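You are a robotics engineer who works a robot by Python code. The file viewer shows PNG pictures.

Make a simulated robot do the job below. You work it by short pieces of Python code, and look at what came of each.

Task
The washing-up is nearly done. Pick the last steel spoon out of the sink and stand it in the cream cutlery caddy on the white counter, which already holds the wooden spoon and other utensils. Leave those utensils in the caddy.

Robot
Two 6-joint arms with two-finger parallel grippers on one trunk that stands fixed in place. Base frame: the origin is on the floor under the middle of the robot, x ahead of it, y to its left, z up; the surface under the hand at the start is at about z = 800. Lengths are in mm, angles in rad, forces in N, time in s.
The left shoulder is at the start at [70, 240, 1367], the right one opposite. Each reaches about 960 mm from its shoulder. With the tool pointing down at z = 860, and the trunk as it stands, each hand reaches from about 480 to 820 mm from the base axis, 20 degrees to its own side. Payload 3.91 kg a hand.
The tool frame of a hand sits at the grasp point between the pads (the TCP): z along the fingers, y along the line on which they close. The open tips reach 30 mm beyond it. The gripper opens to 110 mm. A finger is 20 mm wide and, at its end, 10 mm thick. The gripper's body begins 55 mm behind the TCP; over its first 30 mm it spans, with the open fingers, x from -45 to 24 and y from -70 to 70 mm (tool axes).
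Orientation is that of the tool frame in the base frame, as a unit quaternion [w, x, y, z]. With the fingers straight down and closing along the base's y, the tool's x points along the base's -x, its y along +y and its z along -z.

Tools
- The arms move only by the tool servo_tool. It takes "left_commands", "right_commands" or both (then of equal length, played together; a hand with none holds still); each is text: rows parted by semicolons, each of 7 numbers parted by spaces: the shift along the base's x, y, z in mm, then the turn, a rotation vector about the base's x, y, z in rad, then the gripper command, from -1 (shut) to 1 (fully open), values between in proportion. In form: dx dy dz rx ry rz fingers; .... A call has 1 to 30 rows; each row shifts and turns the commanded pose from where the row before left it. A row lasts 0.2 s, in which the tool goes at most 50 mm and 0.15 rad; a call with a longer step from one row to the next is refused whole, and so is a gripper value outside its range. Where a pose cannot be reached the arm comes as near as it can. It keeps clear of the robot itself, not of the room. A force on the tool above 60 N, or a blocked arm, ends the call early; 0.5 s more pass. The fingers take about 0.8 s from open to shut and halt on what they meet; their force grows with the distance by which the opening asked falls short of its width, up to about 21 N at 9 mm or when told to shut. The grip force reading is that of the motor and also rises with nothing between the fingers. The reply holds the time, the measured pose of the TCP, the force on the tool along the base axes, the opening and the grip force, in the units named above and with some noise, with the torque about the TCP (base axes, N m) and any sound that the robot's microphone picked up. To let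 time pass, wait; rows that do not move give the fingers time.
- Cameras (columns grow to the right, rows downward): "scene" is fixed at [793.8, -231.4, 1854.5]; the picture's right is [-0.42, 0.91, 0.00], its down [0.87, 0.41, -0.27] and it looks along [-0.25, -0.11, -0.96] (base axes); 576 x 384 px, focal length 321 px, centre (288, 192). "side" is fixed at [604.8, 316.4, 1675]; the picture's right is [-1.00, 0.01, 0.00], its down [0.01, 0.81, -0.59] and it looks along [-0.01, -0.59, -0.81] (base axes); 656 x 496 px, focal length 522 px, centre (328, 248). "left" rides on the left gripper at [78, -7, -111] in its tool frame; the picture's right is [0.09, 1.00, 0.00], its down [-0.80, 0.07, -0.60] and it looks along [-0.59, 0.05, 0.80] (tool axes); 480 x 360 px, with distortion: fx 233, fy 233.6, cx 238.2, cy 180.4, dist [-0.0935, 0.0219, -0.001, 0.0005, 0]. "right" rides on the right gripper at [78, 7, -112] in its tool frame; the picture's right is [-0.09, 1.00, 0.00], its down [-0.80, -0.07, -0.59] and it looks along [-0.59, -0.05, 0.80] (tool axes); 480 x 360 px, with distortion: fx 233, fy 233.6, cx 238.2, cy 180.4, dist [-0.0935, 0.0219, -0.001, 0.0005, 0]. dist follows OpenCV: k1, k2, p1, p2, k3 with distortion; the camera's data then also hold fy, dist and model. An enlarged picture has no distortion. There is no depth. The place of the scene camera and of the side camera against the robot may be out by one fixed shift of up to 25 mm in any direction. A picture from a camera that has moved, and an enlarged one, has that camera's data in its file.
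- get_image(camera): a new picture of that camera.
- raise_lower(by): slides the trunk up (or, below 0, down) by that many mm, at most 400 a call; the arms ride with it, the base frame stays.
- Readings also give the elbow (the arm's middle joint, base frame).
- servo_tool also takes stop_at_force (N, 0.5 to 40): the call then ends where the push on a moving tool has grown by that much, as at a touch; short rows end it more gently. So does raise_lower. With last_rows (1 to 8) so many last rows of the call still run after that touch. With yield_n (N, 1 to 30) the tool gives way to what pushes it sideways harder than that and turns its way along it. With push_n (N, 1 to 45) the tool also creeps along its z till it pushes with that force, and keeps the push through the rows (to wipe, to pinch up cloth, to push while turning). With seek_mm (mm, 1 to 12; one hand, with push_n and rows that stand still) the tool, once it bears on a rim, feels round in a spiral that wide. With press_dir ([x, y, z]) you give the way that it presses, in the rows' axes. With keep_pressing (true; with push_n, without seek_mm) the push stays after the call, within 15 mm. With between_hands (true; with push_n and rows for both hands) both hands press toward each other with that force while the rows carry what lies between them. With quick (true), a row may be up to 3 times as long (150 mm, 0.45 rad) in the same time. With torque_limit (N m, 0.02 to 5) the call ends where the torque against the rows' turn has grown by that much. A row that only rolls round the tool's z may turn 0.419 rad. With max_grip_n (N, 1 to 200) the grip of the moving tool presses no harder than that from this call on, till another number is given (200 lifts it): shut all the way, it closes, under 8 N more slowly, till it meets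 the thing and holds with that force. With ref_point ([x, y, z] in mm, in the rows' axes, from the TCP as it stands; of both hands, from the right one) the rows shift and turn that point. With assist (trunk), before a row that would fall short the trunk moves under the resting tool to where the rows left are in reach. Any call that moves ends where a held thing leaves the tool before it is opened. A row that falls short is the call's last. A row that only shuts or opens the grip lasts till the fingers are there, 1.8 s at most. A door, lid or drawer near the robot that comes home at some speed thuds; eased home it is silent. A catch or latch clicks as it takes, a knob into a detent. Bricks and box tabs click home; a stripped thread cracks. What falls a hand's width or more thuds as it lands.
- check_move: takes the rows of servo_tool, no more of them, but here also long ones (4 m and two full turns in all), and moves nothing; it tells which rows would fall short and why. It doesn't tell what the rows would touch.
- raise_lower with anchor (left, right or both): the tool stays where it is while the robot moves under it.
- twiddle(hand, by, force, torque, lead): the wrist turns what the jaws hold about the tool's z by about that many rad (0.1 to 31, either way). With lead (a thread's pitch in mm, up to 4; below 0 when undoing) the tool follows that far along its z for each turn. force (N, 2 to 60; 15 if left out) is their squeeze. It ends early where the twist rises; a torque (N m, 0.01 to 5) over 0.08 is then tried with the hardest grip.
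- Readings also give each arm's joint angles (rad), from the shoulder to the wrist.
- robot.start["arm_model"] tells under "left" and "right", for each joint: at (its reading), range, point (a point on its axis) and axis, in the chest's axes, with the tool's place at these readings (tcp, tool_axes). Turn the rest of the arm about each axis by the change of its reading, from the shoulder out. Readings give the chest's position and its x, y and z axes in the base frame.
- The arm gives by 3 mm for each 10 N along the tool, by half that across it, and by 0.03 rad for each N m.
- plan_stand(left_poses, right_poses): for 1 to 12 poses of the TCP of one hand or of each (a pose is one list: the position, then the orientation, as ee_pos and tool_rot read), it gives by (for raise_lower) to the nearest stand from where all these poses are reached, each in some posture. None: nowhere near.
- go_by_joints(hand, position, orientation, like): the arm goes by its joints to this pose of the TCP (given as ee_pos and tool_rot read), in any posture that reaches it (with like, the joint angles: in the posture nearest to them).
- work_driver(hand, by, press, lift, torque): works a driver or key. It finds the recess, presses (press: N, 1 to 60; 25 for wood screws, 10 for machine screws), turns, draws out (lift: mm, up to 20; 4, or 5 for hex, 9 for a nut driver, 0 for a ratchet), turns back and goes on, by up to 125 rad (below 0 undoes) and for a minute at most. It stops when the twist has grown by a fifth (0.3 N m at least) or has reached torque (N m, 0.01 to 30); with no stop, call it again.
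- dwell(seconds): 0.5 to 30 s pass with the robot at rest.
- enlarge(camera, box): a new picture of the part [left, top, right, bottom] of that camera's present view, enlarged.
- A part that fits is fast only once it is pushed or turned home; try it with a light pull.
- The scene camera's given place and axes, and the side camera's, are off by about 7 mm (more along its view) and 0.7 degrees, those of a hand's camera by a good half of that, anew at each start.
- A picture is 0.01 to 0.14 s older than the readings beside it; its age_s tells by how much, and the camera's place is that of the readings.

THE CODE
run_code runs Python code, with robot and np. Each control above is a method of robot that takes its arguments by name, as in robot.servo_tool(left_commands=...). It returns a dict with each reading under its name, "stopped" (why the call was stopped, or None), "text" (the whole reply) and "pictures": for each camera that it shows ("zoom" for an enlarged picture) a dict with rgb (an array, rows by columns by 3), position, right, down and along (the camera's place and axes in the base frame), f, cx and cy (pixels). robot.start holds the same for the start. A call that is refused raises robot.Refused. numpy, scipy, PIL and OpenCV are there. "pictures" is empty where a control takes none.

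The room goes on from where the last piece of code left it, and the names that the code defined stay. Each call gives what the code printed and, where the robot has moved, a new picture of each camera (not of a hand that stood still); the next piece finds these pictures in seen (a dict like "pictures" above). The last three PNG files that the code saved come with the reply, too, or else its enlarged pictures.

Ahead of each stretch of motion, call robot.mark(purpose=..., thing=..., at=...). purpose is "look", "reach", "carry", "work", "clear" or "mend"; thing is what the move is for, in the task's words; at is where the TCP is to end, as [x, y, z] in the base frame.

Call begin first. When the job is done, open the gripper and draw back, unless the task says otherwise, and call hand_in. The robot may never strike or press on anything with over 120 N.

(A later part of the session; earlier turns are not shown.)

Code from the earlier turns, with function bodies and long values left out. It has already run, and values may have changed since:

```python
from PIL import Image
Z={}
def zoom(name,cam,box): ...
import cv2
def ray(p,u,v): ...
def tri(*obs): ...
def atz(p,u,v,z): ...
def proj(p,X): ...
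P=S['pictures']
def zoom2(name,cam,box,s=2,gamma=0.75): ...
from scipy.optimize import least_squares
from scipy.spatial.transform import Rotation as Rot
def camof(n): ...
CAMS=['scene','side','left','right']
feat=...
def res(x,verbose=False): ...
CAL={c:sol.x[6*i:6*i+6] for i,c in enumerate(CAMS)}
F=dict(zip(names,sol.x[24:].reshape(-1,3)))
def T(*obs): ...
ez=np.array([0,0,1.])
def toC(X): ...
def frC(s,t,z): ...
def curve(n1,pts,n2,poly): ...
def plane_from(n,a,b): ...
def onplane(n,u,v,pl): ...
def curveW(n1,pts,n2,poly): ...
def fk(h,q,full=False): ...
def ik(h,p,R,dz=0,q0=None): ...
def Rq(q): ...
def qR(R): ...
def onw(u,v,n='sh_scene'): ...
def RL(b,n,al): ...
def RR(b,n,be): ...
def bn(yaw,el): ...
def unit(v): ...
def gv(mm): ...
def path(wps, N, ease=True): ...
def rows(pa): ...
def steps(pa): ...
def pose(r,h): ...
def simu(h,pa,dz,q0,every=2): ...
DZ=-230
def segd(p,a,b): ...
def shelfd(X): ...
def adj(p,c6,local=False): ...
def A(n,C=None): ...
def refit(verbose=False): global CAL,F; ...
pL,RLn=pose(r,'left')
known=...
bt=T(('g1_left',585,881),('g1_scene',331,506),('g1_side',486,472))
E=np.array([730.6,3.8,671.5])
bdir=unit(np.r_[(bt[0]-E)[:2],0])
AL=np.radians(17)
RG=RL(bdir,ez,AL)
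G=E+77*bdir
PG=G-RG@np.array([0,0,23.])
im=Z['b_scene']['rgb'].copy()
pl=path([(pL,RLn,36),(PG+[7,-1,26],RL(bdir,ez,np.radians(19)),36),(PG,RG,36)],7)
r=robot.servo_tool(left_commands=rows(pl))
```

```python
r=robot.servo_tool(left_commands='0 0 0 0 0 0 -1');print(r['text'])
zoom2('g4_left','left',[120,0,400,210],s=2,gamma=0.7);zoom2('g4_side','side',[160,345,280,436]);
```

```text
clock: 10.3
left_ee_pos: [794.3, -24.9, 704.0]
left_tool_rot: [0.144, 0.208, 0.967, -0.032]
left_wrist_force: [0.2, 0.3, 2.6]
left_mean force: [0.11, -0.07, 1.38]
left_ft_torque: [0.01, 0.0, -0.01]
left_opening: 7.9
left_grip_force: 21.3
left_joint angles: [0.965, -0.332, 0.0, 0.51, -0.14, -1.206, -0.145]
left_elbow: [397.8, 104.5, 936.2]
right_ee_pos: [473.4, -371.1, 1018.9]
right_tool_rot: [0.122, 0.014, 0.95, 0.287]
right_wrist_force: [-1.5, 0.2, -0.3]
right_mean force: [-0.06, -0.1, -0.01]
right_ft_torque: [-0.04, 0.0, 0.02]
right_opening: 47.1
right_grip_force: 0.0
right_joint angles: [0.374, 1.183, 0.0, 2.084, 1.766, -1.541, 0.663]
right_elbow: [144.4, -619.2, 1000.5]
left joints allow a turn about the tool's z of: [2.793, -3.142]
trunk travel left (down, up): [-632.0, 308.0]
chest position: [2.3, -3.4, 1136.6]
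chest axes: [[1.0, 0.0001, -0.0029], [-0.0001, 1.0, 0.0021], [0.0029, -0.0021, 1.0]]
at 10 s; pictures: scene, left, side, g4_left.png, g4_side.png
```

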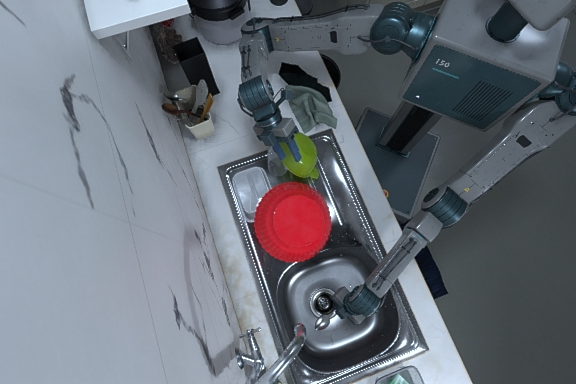

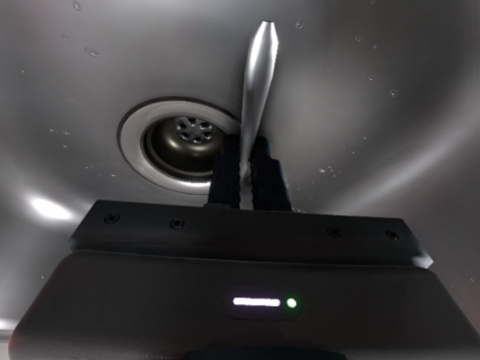

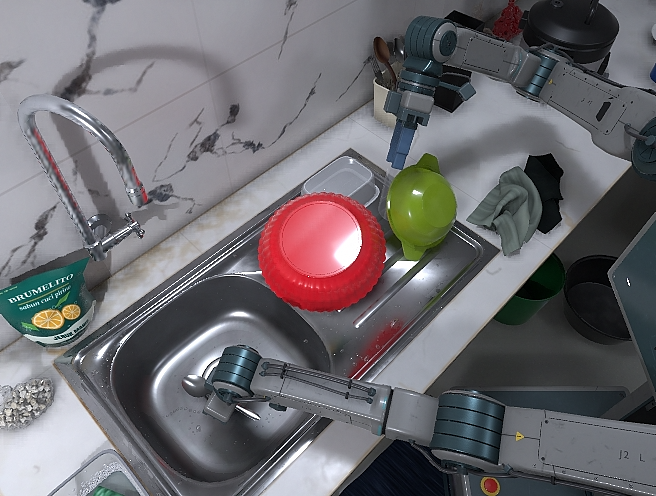

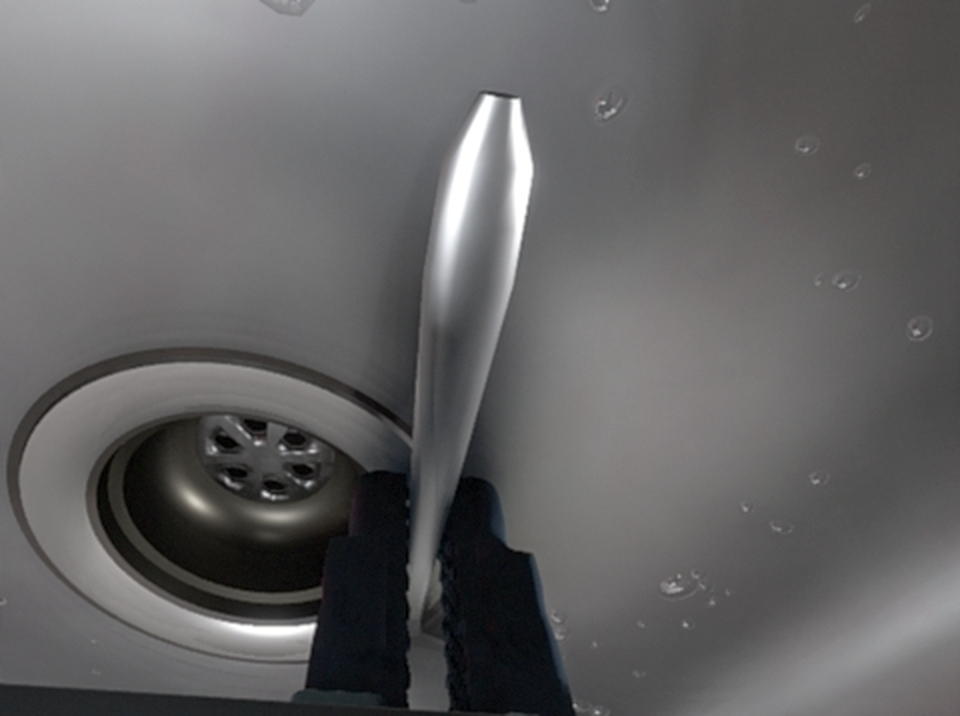

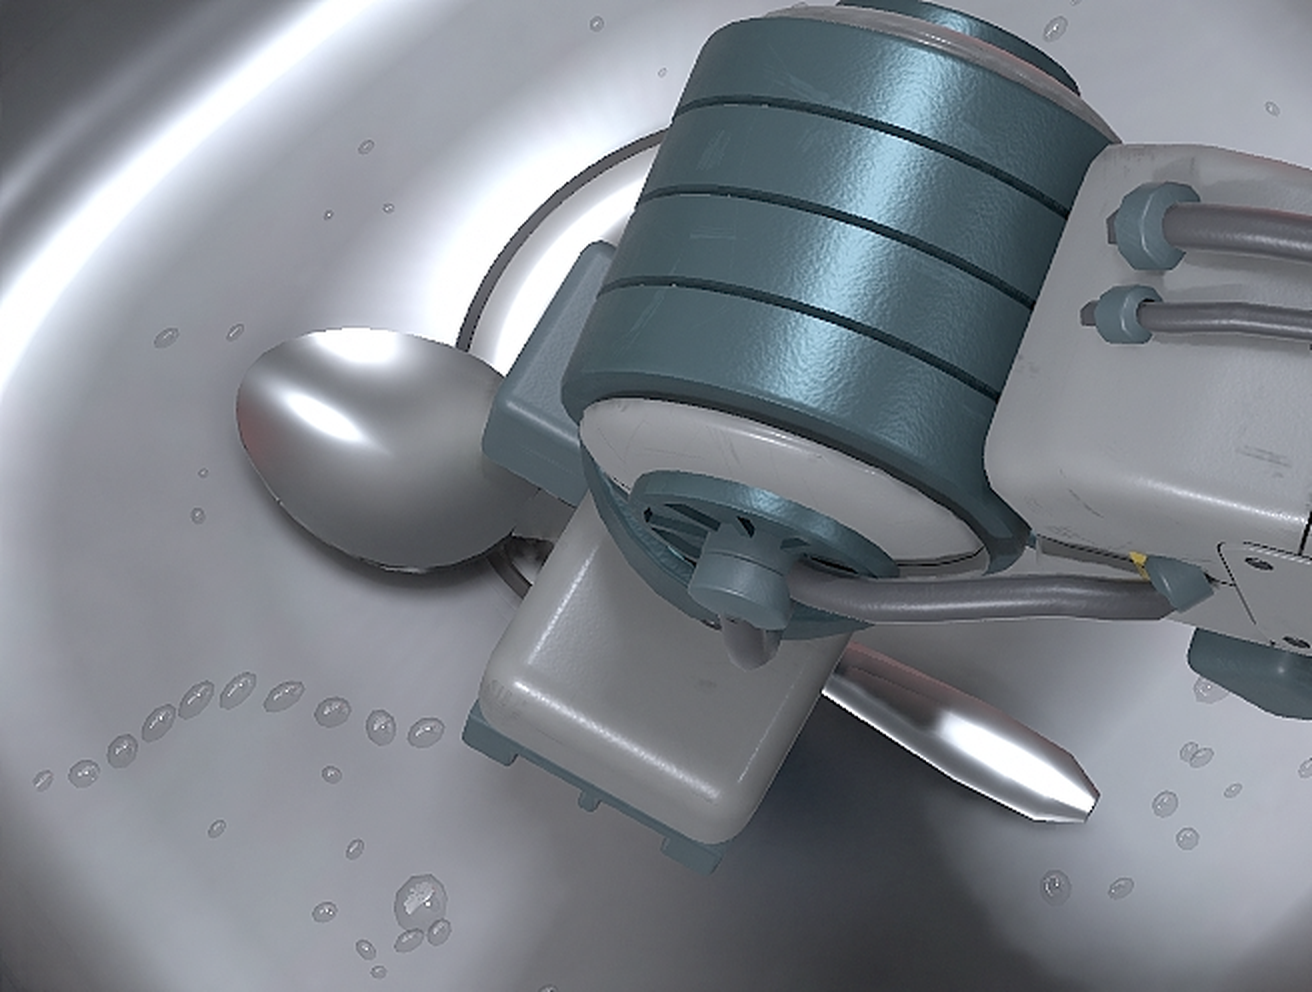

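```python
pG,RGm=pose(r,'left')
robot.mark(purpose='carry',thing='steel spoon',at=[float(x) for x in (pG+285*ez).round(1)])
r=robot.raise_lower(by=285);print(r['text'])
zoom2('h0_left','left',[120,0,400,210],s=2,gamma=0.7)
pL,RLn=pose(r,'left')
def around(name,cam,X,w,**k):
    u,v=proj(A('P'+cam),X);H,W=P[cam]['rgb'].shape[:2];h=w*H/W
    l=np.clip(u-w/2,0,W-w);t=np.clip(v-h/2,0,H-h)
    return zoom2(name,cam,[int(l),int(t),int(l+w),int(t+h)],**k)
around('h0_side','side',pL+[20,-10,-25],150);around('h0_scene','scene',pL+[20,-10,-25],110);
```

```text
clock: 14.3
left_ee_pos: [795.9, -24.0, 986.5]
left_tool_rot: [0.144, 0.208, 0.967, -0.032]
left_wrist_force: [0.4, 0.7, -0.8]
left_ft_torque: [0.0, -0.01, -0.02]
left_opening: 7.9
left_grip_force: 20.6
left_joint angles: [0.963, -0.332, 0.0, 0.515, -0.141, -1.208, -0.145]
left_elbow: [399.9, 106.6, 1216.6]
right_ee_pos: [474.0, -371.4, 1301.1]
right_tool_rot: [0.121, 0.015, 0.95, 0.286]
right_wrist_force: [0.1, -0.3, -0.4]
right_ft_torque: [0.01, -0.02, 0.05]
right_opening: 47.1
right_grip_force: 0.1
right_joint angles: [0.372, 1.185, 0.0, 2.086, 1.766, -1.539, 0.663]
right_elbow: [146.5, -618.8, 1281.4]
trunk travel left (down, up): [-917.0, 23.0]
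chest position: [4.2, -2.8, 1420.0]
chest axes: [[1.0, 0.0, -0.0035], [0.0, 1.0, 0.0022], [0.0035, -0.0022, 1.0]]
at 14 s; pictures: scene, right, left, side, h0_left.png, h0_side.png, h0_scene.png
```

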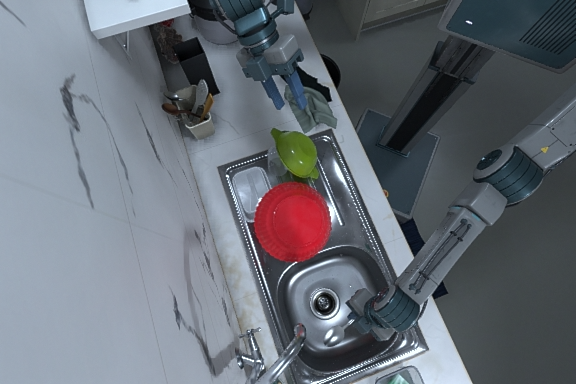

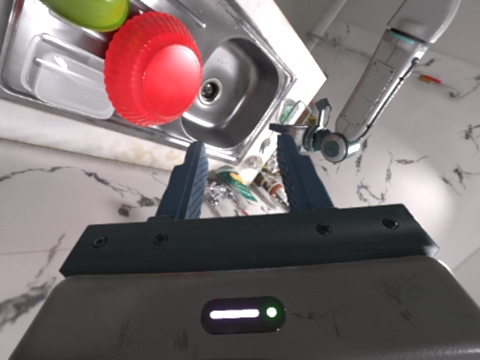

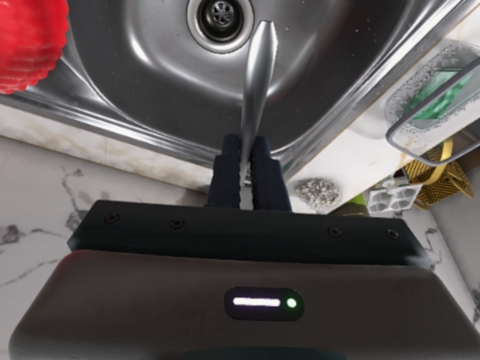

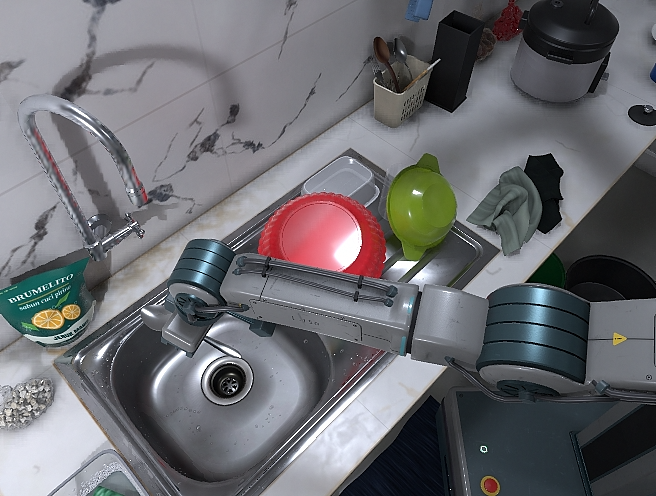

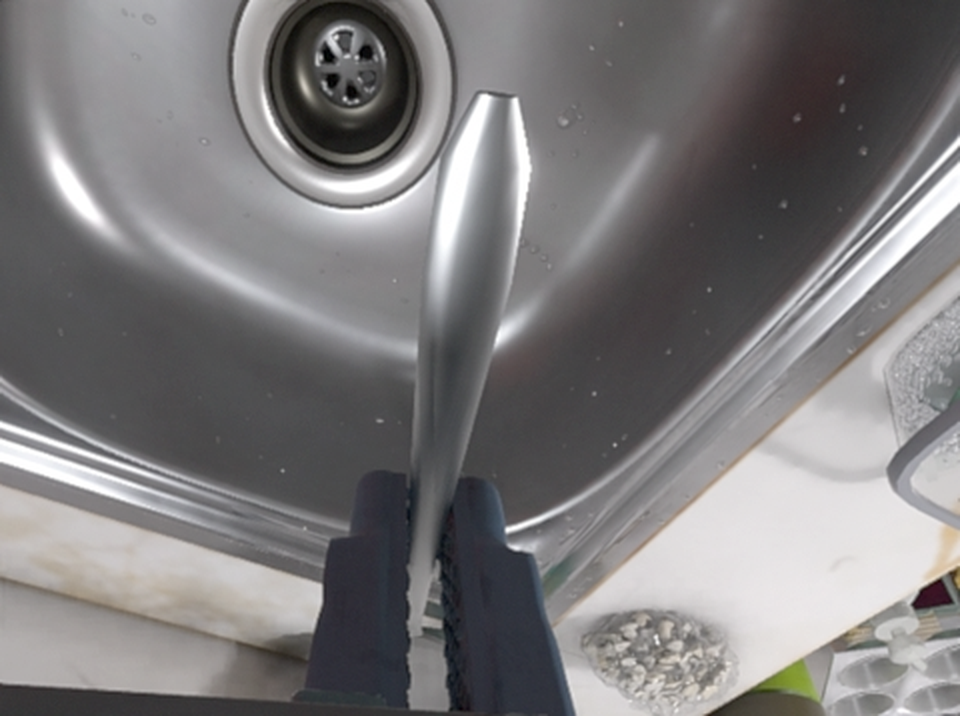

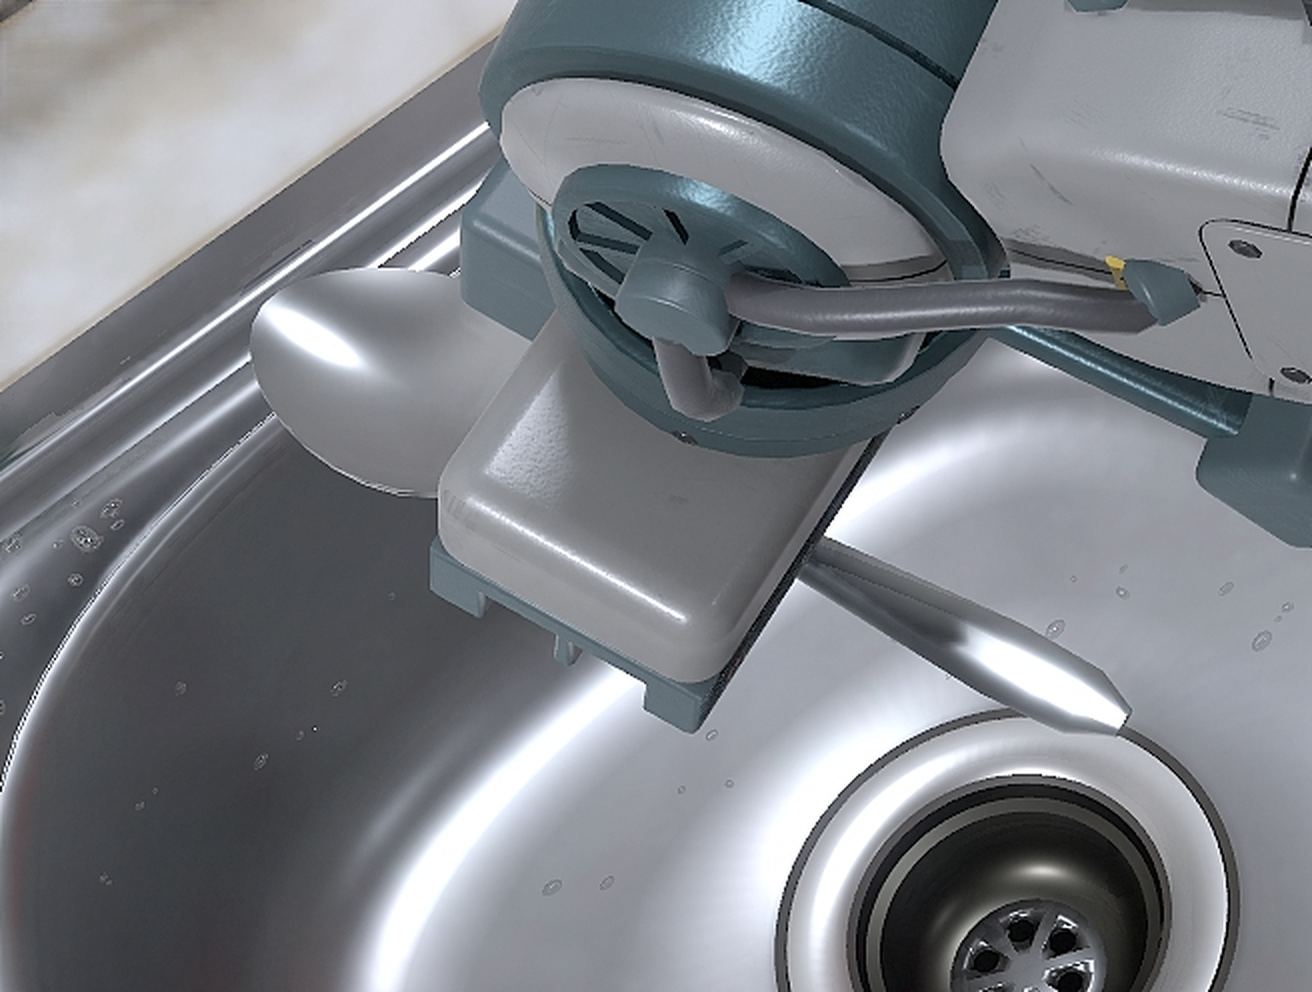

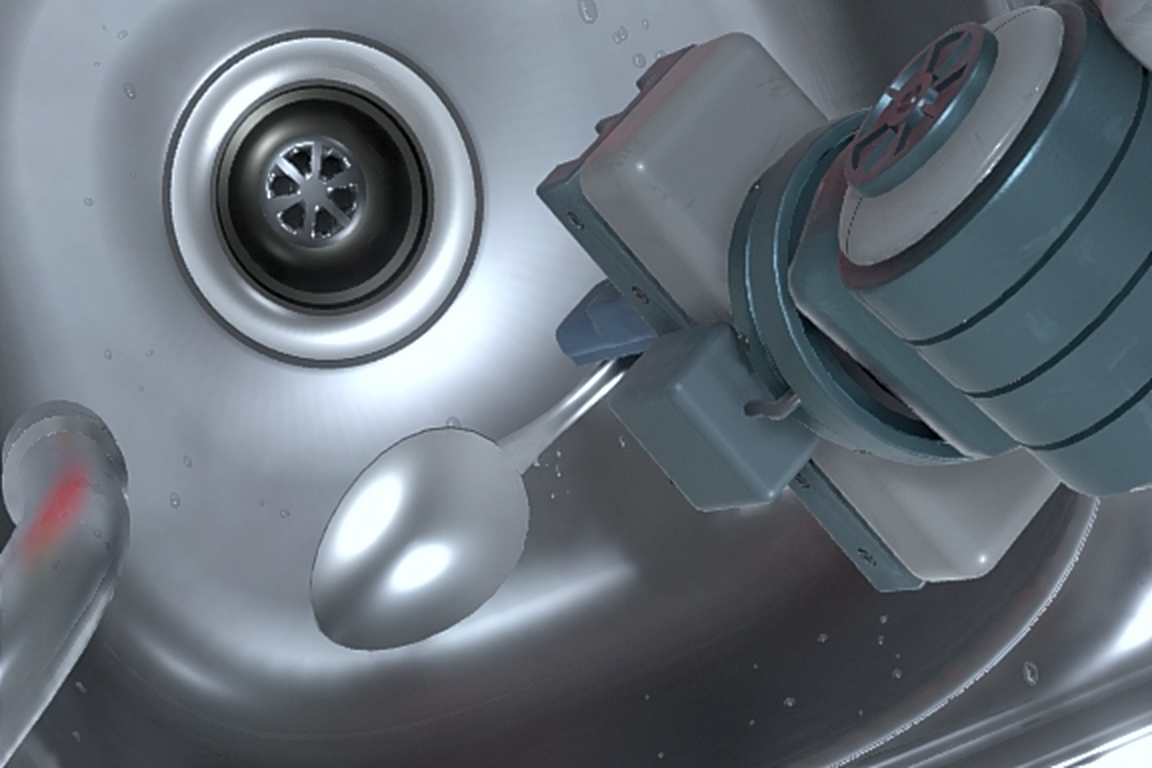

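```python
e1=T(('h0_side',1126,722),('h0_left',497,94));t1=T(('h0_side',254,322),('h0_scene',327,636));print(e1,t1)
print('in tool',RLn.T@(e1[0]-pL),RLn.T@(t1[0]-pL),'expected',RGm.T@(E-pG),RGm.T@(bt[0]-pG))
# spoon frame in left tool
bL=RGm.T@bdir;nL=RGm.T@ez;EL=RGm.T@(E-pG);EL[1]=0
BCL=EL+146*bL+4*nL   # middle of the bowl (mid depth)
print(BCL)
DZH=54;BE=np.radians(40)
ql=r['left_joint angles'];qr=r['right_joint angles']
for yaw in [-65,-75,-85]:
  for el in [35,45]:
    for X in [(600,-100,1130),(640,-110,1130),(640,-110,1180),(680,-110,1130)]:
        b,n=bn(np.radians(yaw),np.radians(el));X=np.array(X,float)
        R1=RL(b,n,AL);p1=X-R1@BCL
        R2=RR(b,n,BE);p2=X-12*R2[:,2]
        q1,e1_,pt1=ik('left',p1,R1,DZH,ql);q2,e2_,pt2=ik('right',p2,R2,DZH,[0.3,0.5,0,1.7,0.8,-1.5,0.3])
        print(yaw,el,X,'L',np.round(q1,2).tolist(),round(e1_),'R',np.round(q2,2).tolist(),round(e2_),pt2[3])
```

```text
(array([731.8,   5.3, 957. ]), array([0.8, 0.8])) (array([892.7, -68.2, 963.2]), array([0.1, 0.1]))
in tool [76.1  0.4  7.6] [-95.   -0.5  53.3] expected [76.3  0.  10.7] [-95.8   0.3  54.3]
[-64.5   0.2  49.5]
-65 35 [ 600. -100. 1130.] L [0.26, -0.4, 0.0, 1.87, 0.42, -1.69, -0.97] 6 R [0.33, 0.09, 0.0, 1.82, 1.08, -1.53, 0.26] 0 [ 224.2 -276.1 1037.6]
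-65 35 [ 640. -110. 1130.] L [0.35, -0.4, 0.0, 1.74, 0.4, -1.63, -0.96] 0 R [0.42, 0.1, 0.0, 1.69, 1.1, -1.51, 0.22] 0 [ 255.9 -282.2 1052.6]
-65 35 [ 640. -110. 1180.] L [0.42, -0.4, 0.0, 1.79, 0.41, -1.73, -0.89] 5 R [0.48, 0.11, 0.0, 1.75, 1.11, -1.57, 0.32] 0 [ 278.3 -284.7 1065.1]
-65 35 [ 680. -110. 1130.] L [0.44, -0.35, 0.0, 1.61, 0.44, -1.57, -0.94] 0 R [0.5, 0.09, 0.0, 1.54, 1.09, -1.49, 0.16] 0 [ 287.5 -277.3 1069.8]
-65 45 [ 600. -100. 1130.] L [0.19, -0.37, 0.0, 1.84, 0.58, -1.52, -1.02] 0 R [0.34, 0.04, 0.0, 1.87, 0.91, -1.6, 0.2] 0 [ 229.2 -258.1 1038.4]
-65 45 [ 640. -110. 1130.] L [0.29, -0.35, 0.0, 1.71, 0.6, -1.46, -1.02] 0 R [0.43, 0.07, 0.0, 1.74, 0.93, -1.57, 0.16] 0 [ 259.8 -267.  1053.1]
-65 45 [ 640. -110. 1180.] L [0.35, -0.38, 0.0, 1.78, 0.56, -1.56, -0.94] 0 R [0.49, 0.07, 0.0, 1.79, 0.94, -1.65, 0.26] 0 [ 284.6 -268.5 1067.2]
-65 45 [ 680. -110. 1130.] L [0.39, -0.31, 0.0, 1.58, 0.63, -1.41, -1.01] 0 R [0.51, 0.06, 0.0, 1.6, 0.93, -1.55, 0.11] 0 [ 290.1 -263.7 1070.2]
-75 35 [ 600. -100. 1130.] L [0.34, -0.34, 0.0, 1.77, 0.53, -1.76, -1.04] 0 R [0.27, 0.05, 0.0, 1.91, 0.94, -1.43, 0.37] 0 [ 201.4 -261.5 1028.1]
-75 35 [ 640. -110. 1130.] L [0.43, -0.32, 0.0, 1.63, 0.55, -1.7, -1.04] 0 R [0.35, 0.07, 0.0, 1.78, 0.97, -1.41, 0.34] 0 [ 233.7 -270.4 1041. ]
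-75 35 [ 640. -110. 1180.] L [0.5, -0.34, 0.0, 1.69, 0.54, -1.79, -0.96] 0 R [0.42, 0.08, 0.0, 1.84, 0.96, -1.48, 0.44] 0 [ 258.6 -272.4 1053. ]
-75 35 [ 680. -110. 1130.] L [0.53, -0.28, 0.0, 1.49, 0.59, -1.64, -1.05] 0 R [0.44, 0.06, 0.0, 1.65, 0.97, -1.39, 0.29] 0 [ 265.5 -266.8 1056.1]
-75 45 [ 600. -100. 1130.] L [0.29, -0.29, 0.0, 1.73, 0.73, -1.61, -1.08] 0 R [0.29, -0.0, 0.0, 1.95, 0.76, -1.53, 0.3] 0 [ 209.2 -239.3 1030.2]
-75 45 [ 640. -110. 1130.] L [0.39, -0.28, 0.0, 1.59, 0.74, -1.56, -1.09] 0 R [0.37, 0.03, 0.0, 1.83, 0.79, -1.5, 0.28] 0 [ 240.5 -251.5 1043. ]
-75 45 [ 640. -110. 1180.] L [0.44, -0.3, 0.0, 1.66, 0.72, -1.63, -1.0] 0 R [0.45, 0.03, 0.0, 1.88, 0.79, -1.59, 0.37] 0 [ 267.7 -252.2 1056.5]
-75 45 [ 680. -110. 1130.] L [0.48, -0.25, 0.0, 1.45, 0.77, -1.5, -1.11] 0 R [0.46, 0.02, 0.0, 1.69, 0.79, -1.46, 0.24] 0 [ 271.1 -250.1 1058.3]
-85 35 [ 600. -100. 1130.] L [0.43, -0.28, 0.0, 1.65, 0.66, -1.83, -1.12] 0 R [0.22, -0.01, 0.0, 1.99, 0.76, -1.36, 0.47] 0 [ 180.1 -236.7 1021.1]
-85 35 [ 640. -110. 1130.] L [0.53, -0.27, 0.0, 1.5, 0.66, -1.77, -1.14] 0 R [0.3, 0.02, 0.0, 1.87, 0.8, -1.33, 0.45] 0 [ 213.3 -249.8 1031.8]
-85 35 [ 640. -110. 1180.] L [0.58, -0.28, 0.0, 1.55, 0.67, -1.84, -1.06] 0 R [0.37, 0.02, 0.0, 1.93, 0.78, -1.42, 0.55] 0 [ 240.6 -250.6 1043. ]
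-85 35 [ 680. -110. 1130.] L [0.62, -0.24, 0.0, 1.34, 0.69, -1.7, -1.17] 0 R [0.39, 0.02, 0.0, 1.74, 0.8, -1.3, 0.42] 0 [ 245.6 -248.6 1045.2]
-85 45 [ 600. -100. 1130.] L [0.39, -0.24, 0.0, 1.6, 0.85, -1.7, -1.16] 0 R [0.24, -0.07, 0.0, 2.02, 0.58, -1.48, 0.39] 0 [ 190.4 -210.6 1025.1]
-85 45 [ 640. -110. 1130.] L [0.48, -0.23, 0.0, 1.45, 0.85, -1.65, -1.19] 0 R [0.33, -0.03, 0.0, 1.9, 0.62, -1.44, 0.39] 0 [ 222.8 -227.5 1035.5]
-85 45 [ 640. -110. 1180.] L [0.53, -0.25, 0.0, 1.52, 0.85, -1.71, -1.09] 0 R [0.4, -0.03, 0.0, 1.95, 0.61, -1.54, 0.47] 0 [ 252.  -226.8 1048.4]
-85 45 [ 680. -110. 1130.] L [0.58, -0.21, 0.0, 1.29, 0.88, -1.59, -1.23] 0 R [0.41, -0.03, 0.0, 1.77, 0.62, -1.4, 0.37] 0 [ 253.8 -229.1 1049.3]
at 14 s; pictures: none, as the robot has not moved
```

```python
bH,nH=bn(np.radians(-72),np.radians(35));XH=np.array([650,-120,1140.])
RLH=RL(bH,nH,AL);PLH=XH-RLH@BCL
RRH=RR(bH,nH,BE);PRH=XH-12*RRH[:,2]
pR,RRn=pose(r,'right')
N=14
pl=path([(pL,RLn,0),(PLH,RLH,0)],N);pr=path([(pR,RRn,46),(PRH-65*RRH[:,2],RRH,46)],N)
print(steps(pl),steps(pr))
def box(x0,x1,y0,y1,z0,z1,d=5):
    g=[np.linspace(a,b,max(2,int(abs(b-a)/d)+1)) for a,b in[(x0,x1),(y0,y1),(z0,z1)]]
    M=np.array(np.meshgrid(*g,indexing='ij')).reshape(3,-1).T
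    m=np.zeros(len(M),bool)
    for i,(a,b) in enumerate([(x0,x1),(y0,y1),(z0,z1)]): m|=np.isclose(M[:,i],a)|np.isclose(M[:,i],b)
    return M[m]
def fingers(op):
    h=op/2;return np.concatenate([box(-10,10,s*h,s*(h+10),8,30,3) for s in(1,-1)]+[box(-12,12,s*h,s*(h+17),-55,8,4) for s in(1,-1)])
BODY=np.concatenate([box(-24,24,-65,65,-106,-55,6),box(-47,-24,-18,18,-108,-54,6),box(70,102,-8,22,-141,-102,6),box(-35,35,-35,35,-150,-106,8)])
from scipy.spatial import cKDTree
tap=np.concatenate([np.linspace([867,-155,1110],[870,-156,1230],15),np.linspace([870,-156,1230],[940,-180,1290],10)])
SPL=np.array([EL+l*bL+h*nL for l,h in[(0,0),(40,5),(90,13),(116,8),(146,5),(177,10)]])
q1,q2=ql,qr
for i in range(N+1):
    a,Ra=pl[0][i],pl[1][i].as_matrix();b,Rb=pr[0][i],pr[1][i].as_matrix()
    Lp=np.concatenate([fingers(8),BODY,SPL])@Ra.T+a;Rp=np.concatenate([fingers(46),BODY])@Rb.T+b
    q1,e1_,p1=ik('left',a,Ra,DZH,q1);q2,e2_,p2=ik('right',b,Rb,DZH,q2)
    print(i,'tap',round(cKDTree(tap).query(Lp)[0].min()),'hands',round(cKDTree(Lp).query(Rp)[0].min()),np.round(q1,2).tolist(),round(e1_),np.round(q2,2).tolist(),round(e2_),'shelf',round(shelfd(p2[5])))
d=65*RRH[:,2]/2
print(robot.check_move(left_commands=rows(pl)+'; 0 0 0 0 0 0 -1'*2,right_commands=rows(pr)+f'; {d[0]:.1f} {d[1]:.1f} {d[2]:.1f} 0 0 0 -0.16'*2)['text'])
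```

```text
(np.float64(20.7), np.float64(0.097)) (np.float64(25.7), np.float64(0.046))
0 tap 126 hands 414 [0.98, -0.33, 0.0, 0.48, -0.14, -1.2, -0.14] 0 [0.38, 1.17, 0.0, 2.07, 1.76, -1.55, 0.66] 0 shelf 129
1 tap 127 hands 409 [0.95, -0.33, 0.0, 0.53, -0.14, -1.22, -0.16] 0 [0.38, 1.16, 0.0, 2.07, 1.75, -1.56, 0.67] 0 shelf 130
2 tap 130 hands 393 [0.9, -0.34, 0.0, 0.65, -0.13, -1.26, -0.21] 0 [0.39, 1.11, 0.0, 2.07, 1.72, -1.57, 0.67] 0 shelf 136
3 tap 135 hands 365 [0.82, -0.34, 0.0, 0.8, -0.1, -1.31, -0.29] 0 [0.4, 1.03, 0.0, 2.07, 1.67, -1.59, 0.68] 0 shelf 146
4 tap 123 hands 326 [0.75, -0.35, 0.0, 0.96, -0.06, -1.36, -0.39] 0 [0.41, 0.93, 0.0, 2.06, 1.6, -1.6, 0.68] 0 shelf 160
5 tap 108 hands 289 [0.69, -0.36, 0.0, 1.09, -0.0, -1.4, -0.49] 0 [0.41, 0.84, 0.0, 2.05, 1.53, -1.6, 0.67] 0 shelf 175
6 tap 101 hands 254 [0.63, -0.36, 0.0, 1.2, 0.06, -1.44, -0.58] 0 [0.41, 0.74, 0.0, 2.04, 1.47, -1.59, 0.66] 0 shelf 191
7 tap 103 hands 223 [0.59, -0.36, 0.0, 1.3, 0.12, -1.48, -0.66] 0 [0.4, 0.66, 0.0, 2.02, 1.41, -1.58, 0.63] 0 shelf 207
8 tap 114 hands 195 [0.55, -0.36, 0.0, 1.38, 0.19, -1.51, -0.74] 0 [0.4, 0.58, 0.0, 1.99, 1.36, -1.57, 0.6] 0 shelf 223
9 tap 133 hands 165 [0.52, -0.36, 0.0, 1.45, 0.25, -1.55, -0.81] 0 [0.39, 0.5, 0.0, 1.96, 1.31, -1.55, 0.56] 0 shelf 241
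10 tap 156 hands 139 [0.49, -0.36, 0.0, 1.52, 0.33, -1.59, -0.88] 0 [0.39, 0.43, 0.0, 1.93, 1.26, -1.52, 0.51] 0 shelf 261
11 tap 180 hands 90 [0.47, -0.36, 0.0, 1.57, 0.4, -1.63, -0.93] 0 [0.38, 0.36, 0.0, 1.89, 1.23, -1.49, 0.46] 0 shelf 281
12 tap 198 hands 57 [0.45, -0.36, 0.0, 1.61, 0.45, -1.65, -0.97] 0 [0.38, 0.31, 0.0, 1.86, 1.2, -1.46, 0.43] 0 shelf 297
13 tap 208 hands 38 [0.44, -0.36, 0.0, 1.63, 0.48, -1.67, -1.0] 0 [0.38, 0.29, 0.0, 1.84, 1.19, -1.44, 0.4] 0 shelf 306
14 tap 212 hands 30 [0.44, -0.36, 0.0, 1.64, 0.49, -1.67, -1.0] 0 [0.38, 0.28, 0.0, 1.83, 1.19, -1.44, 0.4] 0 shelf 310
left hand would fall short: row 4, 5, 6, 7, 8, 9, 10, 11, 12, 13 (row 4: the arm would meet the robot's body; short by 6.0 mm and 0.035 rad; the last pose is in reach with the trunk moved by -650.0 mm; with assist the robot looks for a place from which the rows are in reach)
at 14 s; pictures: scene, side
```

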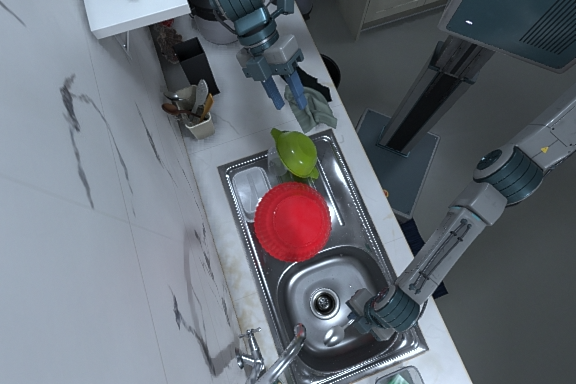

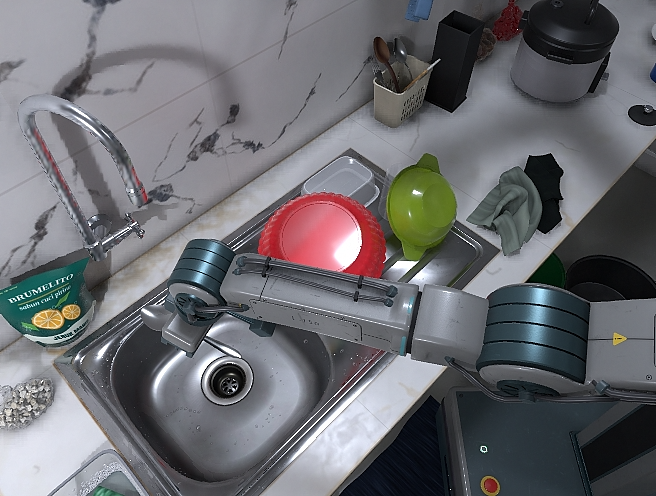

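```python
bH,nH=bn(np.radians(-74),np.radians(35));XH=np.array([650,-70,1140.])
RLH=RL(bH,nH,AL);PLH=XH-RLH@BCL
RRH=RR(bH,nH,BE);PRH=XH-12*RRH[:,2]
pl=path([(pL,RLn,0),(PLH,RLH,0)],N);pr=path([(pR,RRn,46),(PRH-65*RRH[:,2],RRH,46)],N)
print(steps(pl),steps(pr))
q1,q2=ql,qr
for i in range(N+1):
    a,Ra=pl[0][i],pl[1][i].as_matrix();b,Rb=pr[0][i],pr[1][i].as_matrix()
    Lp=np.concatenate([fingers(8),BODY,SPL])@Ra.T+a;Rp=np.concatenate([fingers(46),BODY])@Rb.T+b
    q1,e1_,p1=ik('left',a,Ra,DZH,q1);q2,e2_,p2=ik('right',b,Rb,DZH,q2)
    print(i,'tap',round(cKDTree(tap).query(Lp)[0].min()),'hands',round(cKDTree(Lp).query(Rp)[0].min()),np.round(q1,2).tolist(),round(e1_),np.round(q2,2).tolist(),round(e2_))
d=65*RRH[:,2]/2
print(robot.check_move(left_commands=rows(pl)+'; 0 0 0 0 0 0 -1'*2,right_commands=rows(pr)+f'; {d[0]:.1f} {d[1]:.1f} {d[2]:.1f} 0 0 0 -0.16'*2)['text'])
```

```text
(np.float64(20.6), np.float64(0.1)) (np.float64(29.3), np.float64(0.047))
0 tap 126 hands 414 [0.98, -0.33, 0.0, 0.48, -0.14, -1.2, -0.14] 0 [0.38, 1.17, 0.0, 2.07, 1.76, -1.55, 0.66] 0
1 tap 127 hands 409 [0.95, -0.33, 0.0, 0.53, -0.14, -1.22, -0.16] 0 [0.38, 1.15, 0.0, 2.07, 1.75, -1.56, 0.67] 0
2 tap 132 hands 393 [0.89, -0.33, 0.0, 0.66, -0.12, -1.26, -0.22] 0 [0.4, 1.1, 0.0, 2.08, 1.71, -1.58, 0.68] 0
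3 tap 140 hands 365 [0.82, -0.34, 0.0, 0.81, -0.09, -1.32, -0.31] 0 [0.41, 1.0, 0.0, 2.08, 1.65, -1.6, 0.7] 0
4 tap 129 hands 327 [0.74, -0.33, 0.0, 0.97, -0.04, -1.37, -0.41] 0 [0.42, 0.89, 0.0, 2.08, 1.57, -1.62, 0.72] 0
5 tap 117 hands 290 [0.68, -0.33, 0.0, 1.11, 0.03, -1.42, -0.51] 0 [0.42, 0.78, 0.0, 2.08, 1.48, -1.63, 0.72] 0
6 tap 111 hands 255 [0.63, -0.32, 0.0, 1.22, 0.1, -1.47, -0.6] 0 [0.42, 0.67, 0.0, 2.07, 1.4, -1.64, 0.7] 0
7 tap 115 hands 225 [0.59, -0.31, 0.0, 1.32, 0.18, -1.51, -0.69] 0 [0.42, 0.57, 0.0, 2.06, 1.32, -1.63, 0.68] 0
8 tap 126 hands 197 [0.56, -0.3, 0.0, 1.4, 0.26, -1.55, -0.76] 0 [0.41, 0.47, 0.0, 2.04, 1.25, -1.62, 0.64] 0
9 tap 144 hands 167 [0.53, -0.29, 0.0, 1.47, 0.34, -1.59, -0.83] 0 [0.4, 0.38, 0.0, 2.01, 1.18, -1.6, 0.6] 0
10 tap 166 hands 140 [0.5, -0.27, 0.0, 1.54, 0.43, -1.63, -0.89] 0 [0.39, 0.29, 0.0, 1.98, 1.12, -1.57, 0.55] 0
11 tap 190 hands 91 [0.48, -0.25, 0.0, 1.59, 0.52, -1.67, -0.94] 0 [0.38, 0.22, 0.0, 1.94, 1.07, -1.53, 0.5] 0
12 tap 207 hands 57 [0.47, -0.24, 0.0, 1.62, 0.59, -1.7, -0.97] 0 [0.38, 0.16, 0.0, 1.91, 1.03, -1.5, 0.46] 0
13 tap 218 hands 38 [0.46, -0.23, 0.0, 1.64, 0.63, -1.71, -0.99] 0 [0.37, 0.13, 0.0, 1.89, 1.02, -1.48, 0.44] 0
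14 tap 222 hands 30 [0.46, -0.23, 0.0, 1.65, 0.64, -1.72, -0.99] 0 [0.37, 0.12, 0.0, 1.88, 1.01, -1.47, 0.43] 0
left hand would fall short: row 5, 6, 7, 8, 9, 10, 11, 12, 13, 14 (row 5: the arm would meet the robot's body; short by 9.0 mm and 0.052 rad; another posture of the arm reaches the last pose; with assist the robot looks for a place from which the rows are in reach)
at 14 s; pictures: scene, side
```

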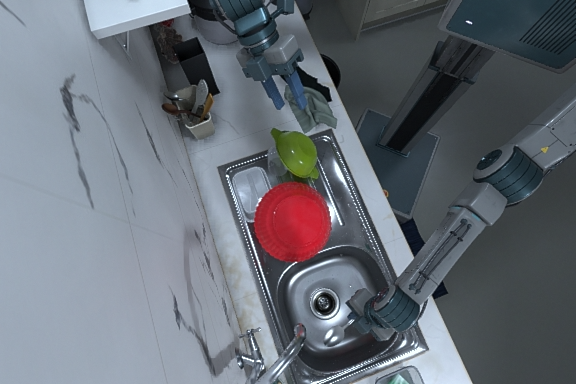

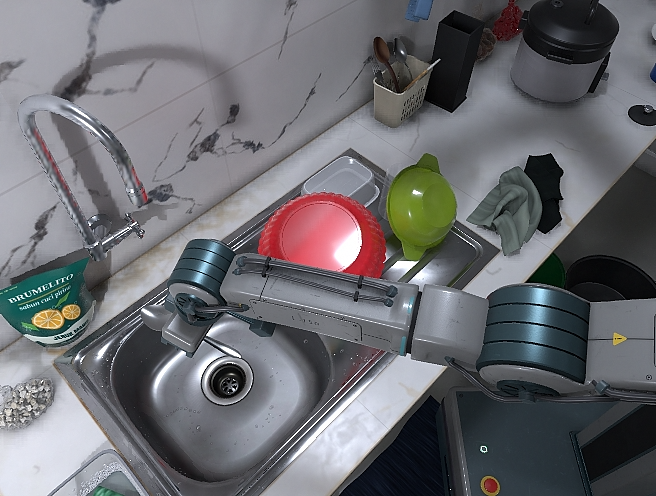

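```python
def plan_h(yaw,el,X):
    global bH,nH,XH,RLH,PLH,RRH,PRH,pl,pr
    bH,nH=bn(np.radians(yaw),np.radians(el));XH=np.array(X,float)
    RLH=RL(bH,nH,AL);PLH=XH-RLH@BCL
    RRH=RR(bH,nH,BE);PRH=XH-12*RRH[:,2]
    pl=path([(pL,RLn,0),(PLH,RLH,0)],N);pr=path([(pR,RRn,46),(PRH-65*RRH[:,2],RRH,46)],N)
    d=65*RRH[:,2]/2
    q1=ik('left',PLH,RLH,DZH,ql)[0];q2=ik('right',PRH,RRH,DZH,[0.3,0.5,0,1.7,0.8,-1.5,0.3])[0]
    print(yaw,el,X,np.round(q1,2).tolist(),np.round(q2,2).tolist(),robot.check_move(left_commands=rows(pl)+'; 0 0 0 0 0 0 -1'*2,right_commands=rows(pr)+f'; {d[0]:.1f} {d[1]:.1f} {d[2]:.1f} 0 0 0 -0.16'*2)['text'][:230])
for a in [(-74,35,(680,-40,1160)),(-74,35,(700,-40,1170)),(-74,35,(700,-20,1170)),(-74,35,(720,-20,1170)),(-74,32,(720,0,1170))]:
    plan_h(*a)
```

```text
-74 35 (680, -40, 1160) [0.55, -0.14, 0.0, 1.58, 0.73, -1.72, -0.97] [0.48, -0.11, 0.0, 1.67, 0.8, -1.45, 0.33] every row is in reach
-74 35 (700, -40, 1170) [0.6, -0.13, 0.0, 1.52, 0.74, -1.71, -0.97] [0.54, -0.1, 0.0, 1.61, 0.81, -1.44, 0.32] every row is in reach
-74 35 (700, -20, 1170) [0.6, -0.09, 0.0, 1.52, 0.78, -1.71, -0.96] [0.54, -0.15, 0.0, 1.61, 0.76, -1.44, 0.32] every row is in reach
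-74 35 (720, -20, 1170) [0.65, -0.09, 0.0, 1.44, 0.78, -1.68, -0.99] [0.58, -0.14, 0.0, 1.53, 0.77, -1.41, 0.3] every row is in reach
-74 32 (720, 0, 1170) [0.66, -0.05, 0.0, 1.45, 0.77, -1.73, -0.98] [0.58, -0.17, 0.0, 1.51, 0.78, -1.38, 0.31] every row is in reach
at 14 s; pictures: scene, side
```

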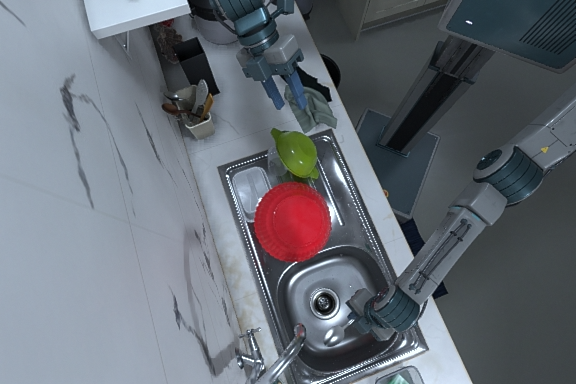

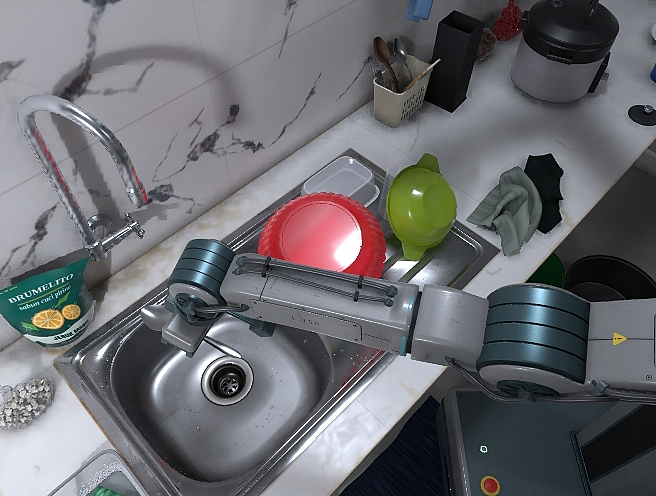

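```python
plan_h(-74,35,(690,-40,1165))
mt=[];mh=[]
for i in range(N+1):
    a,Ra=pl[0][i],pl[1][i].as_matrix();b,Rb=pr[0][i],pr[1][i].as_matrix()
    Lp=np.concatenate([fingers(8),BODY,SPL])@Ra.T+a;Rp=np.concatenate([fingers(46),BODY])@Rb.T+b
    mt.append(cKDTree(tap).query(np.r_[Lp,Rp])[0].min());mh.append(cKDTree(Lp).query(Rp)[0].min())
print(min(mt),min(mh),steps(pl),steps(pr));assert min(mt)>80 and min(mh)>25
robot.mark(purpose='carry',thing='steel spoon, to the right hand',at=[float(x) for x in PLH.round(1)])
r=robot.servo_tool(left_commands=rows(pl),right_commands=rows(pr));print(r['text'])
zoom2('h1_right','right',[130,10,370,190],s=2,gamma=0.7);around('h1_side','side',XH-20*bH,200);around('h1_scene','scene',XH-20*bH,130);
```

```text
-74 35 (690, -40, 1165) [0.58, -0.14, 0.0, 1.55, 0.73, -1.71, -0.97] [0.51, -0.11, 0.0, 1.64, 0.8, -1.45, 0.33] every row is in reach
106.0792526772475 30.483172266566744 (np.float64(20.2), np.float64(0.1)) (np.float64(32.6), np.float64(0.047))
clock: 18.3
left_ee_pos: [667.0, 35.2, 1147.7]
left_tool_rot: [0.349, 0.543, 0.716, -0.266]
left_wrist_force: [-0.6, 0.0, -0.3]
left_ft_torque: [0.04, 0.04, 0.03]
left_opening: 7.9
left_grip_force: 20.4
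left_joint angles: [0.574, -0.14, 0.0, 1.559, 0.737, -1.714, -0.967]
left_elbow: [307.0, 182.2, 1093.6]
right_ee_pos: [654.8, -99.0, 1201.4]
right_tool_rot: [0.241, 0.042, 0.847, 0.471]
right_wrist_force: [0.1, -0.2, 0.2]
right_ft_torque: [0.02, -0.04, 0.02]
right_opening: 47.1
right_grip_force: 0.0
right_joint angles: [0.485, 0.023, 0.0, 1.792, 0.916, -1.51, 0.429]
right_elbow: [278.8, -251.1, 1068.4]
left joints allow a turn about the tool's z of: [1.92, -3.84]
right joints allow a turn about the tool's z of: [2.443, -3.316]
trunk travel left (down, up): [-917.0, 23.0]
chest position: [4.4, -0.2, 1420.4]
chest axes: [[1.0, 0.0, -0.0034], [0.0, 1.0, 0.0003], [0.0034, -0.0003, 1.0]]
at 18 s; pictures: scene, right, left, side, h1_right.png, h1_side.png, h1_scene.png
```

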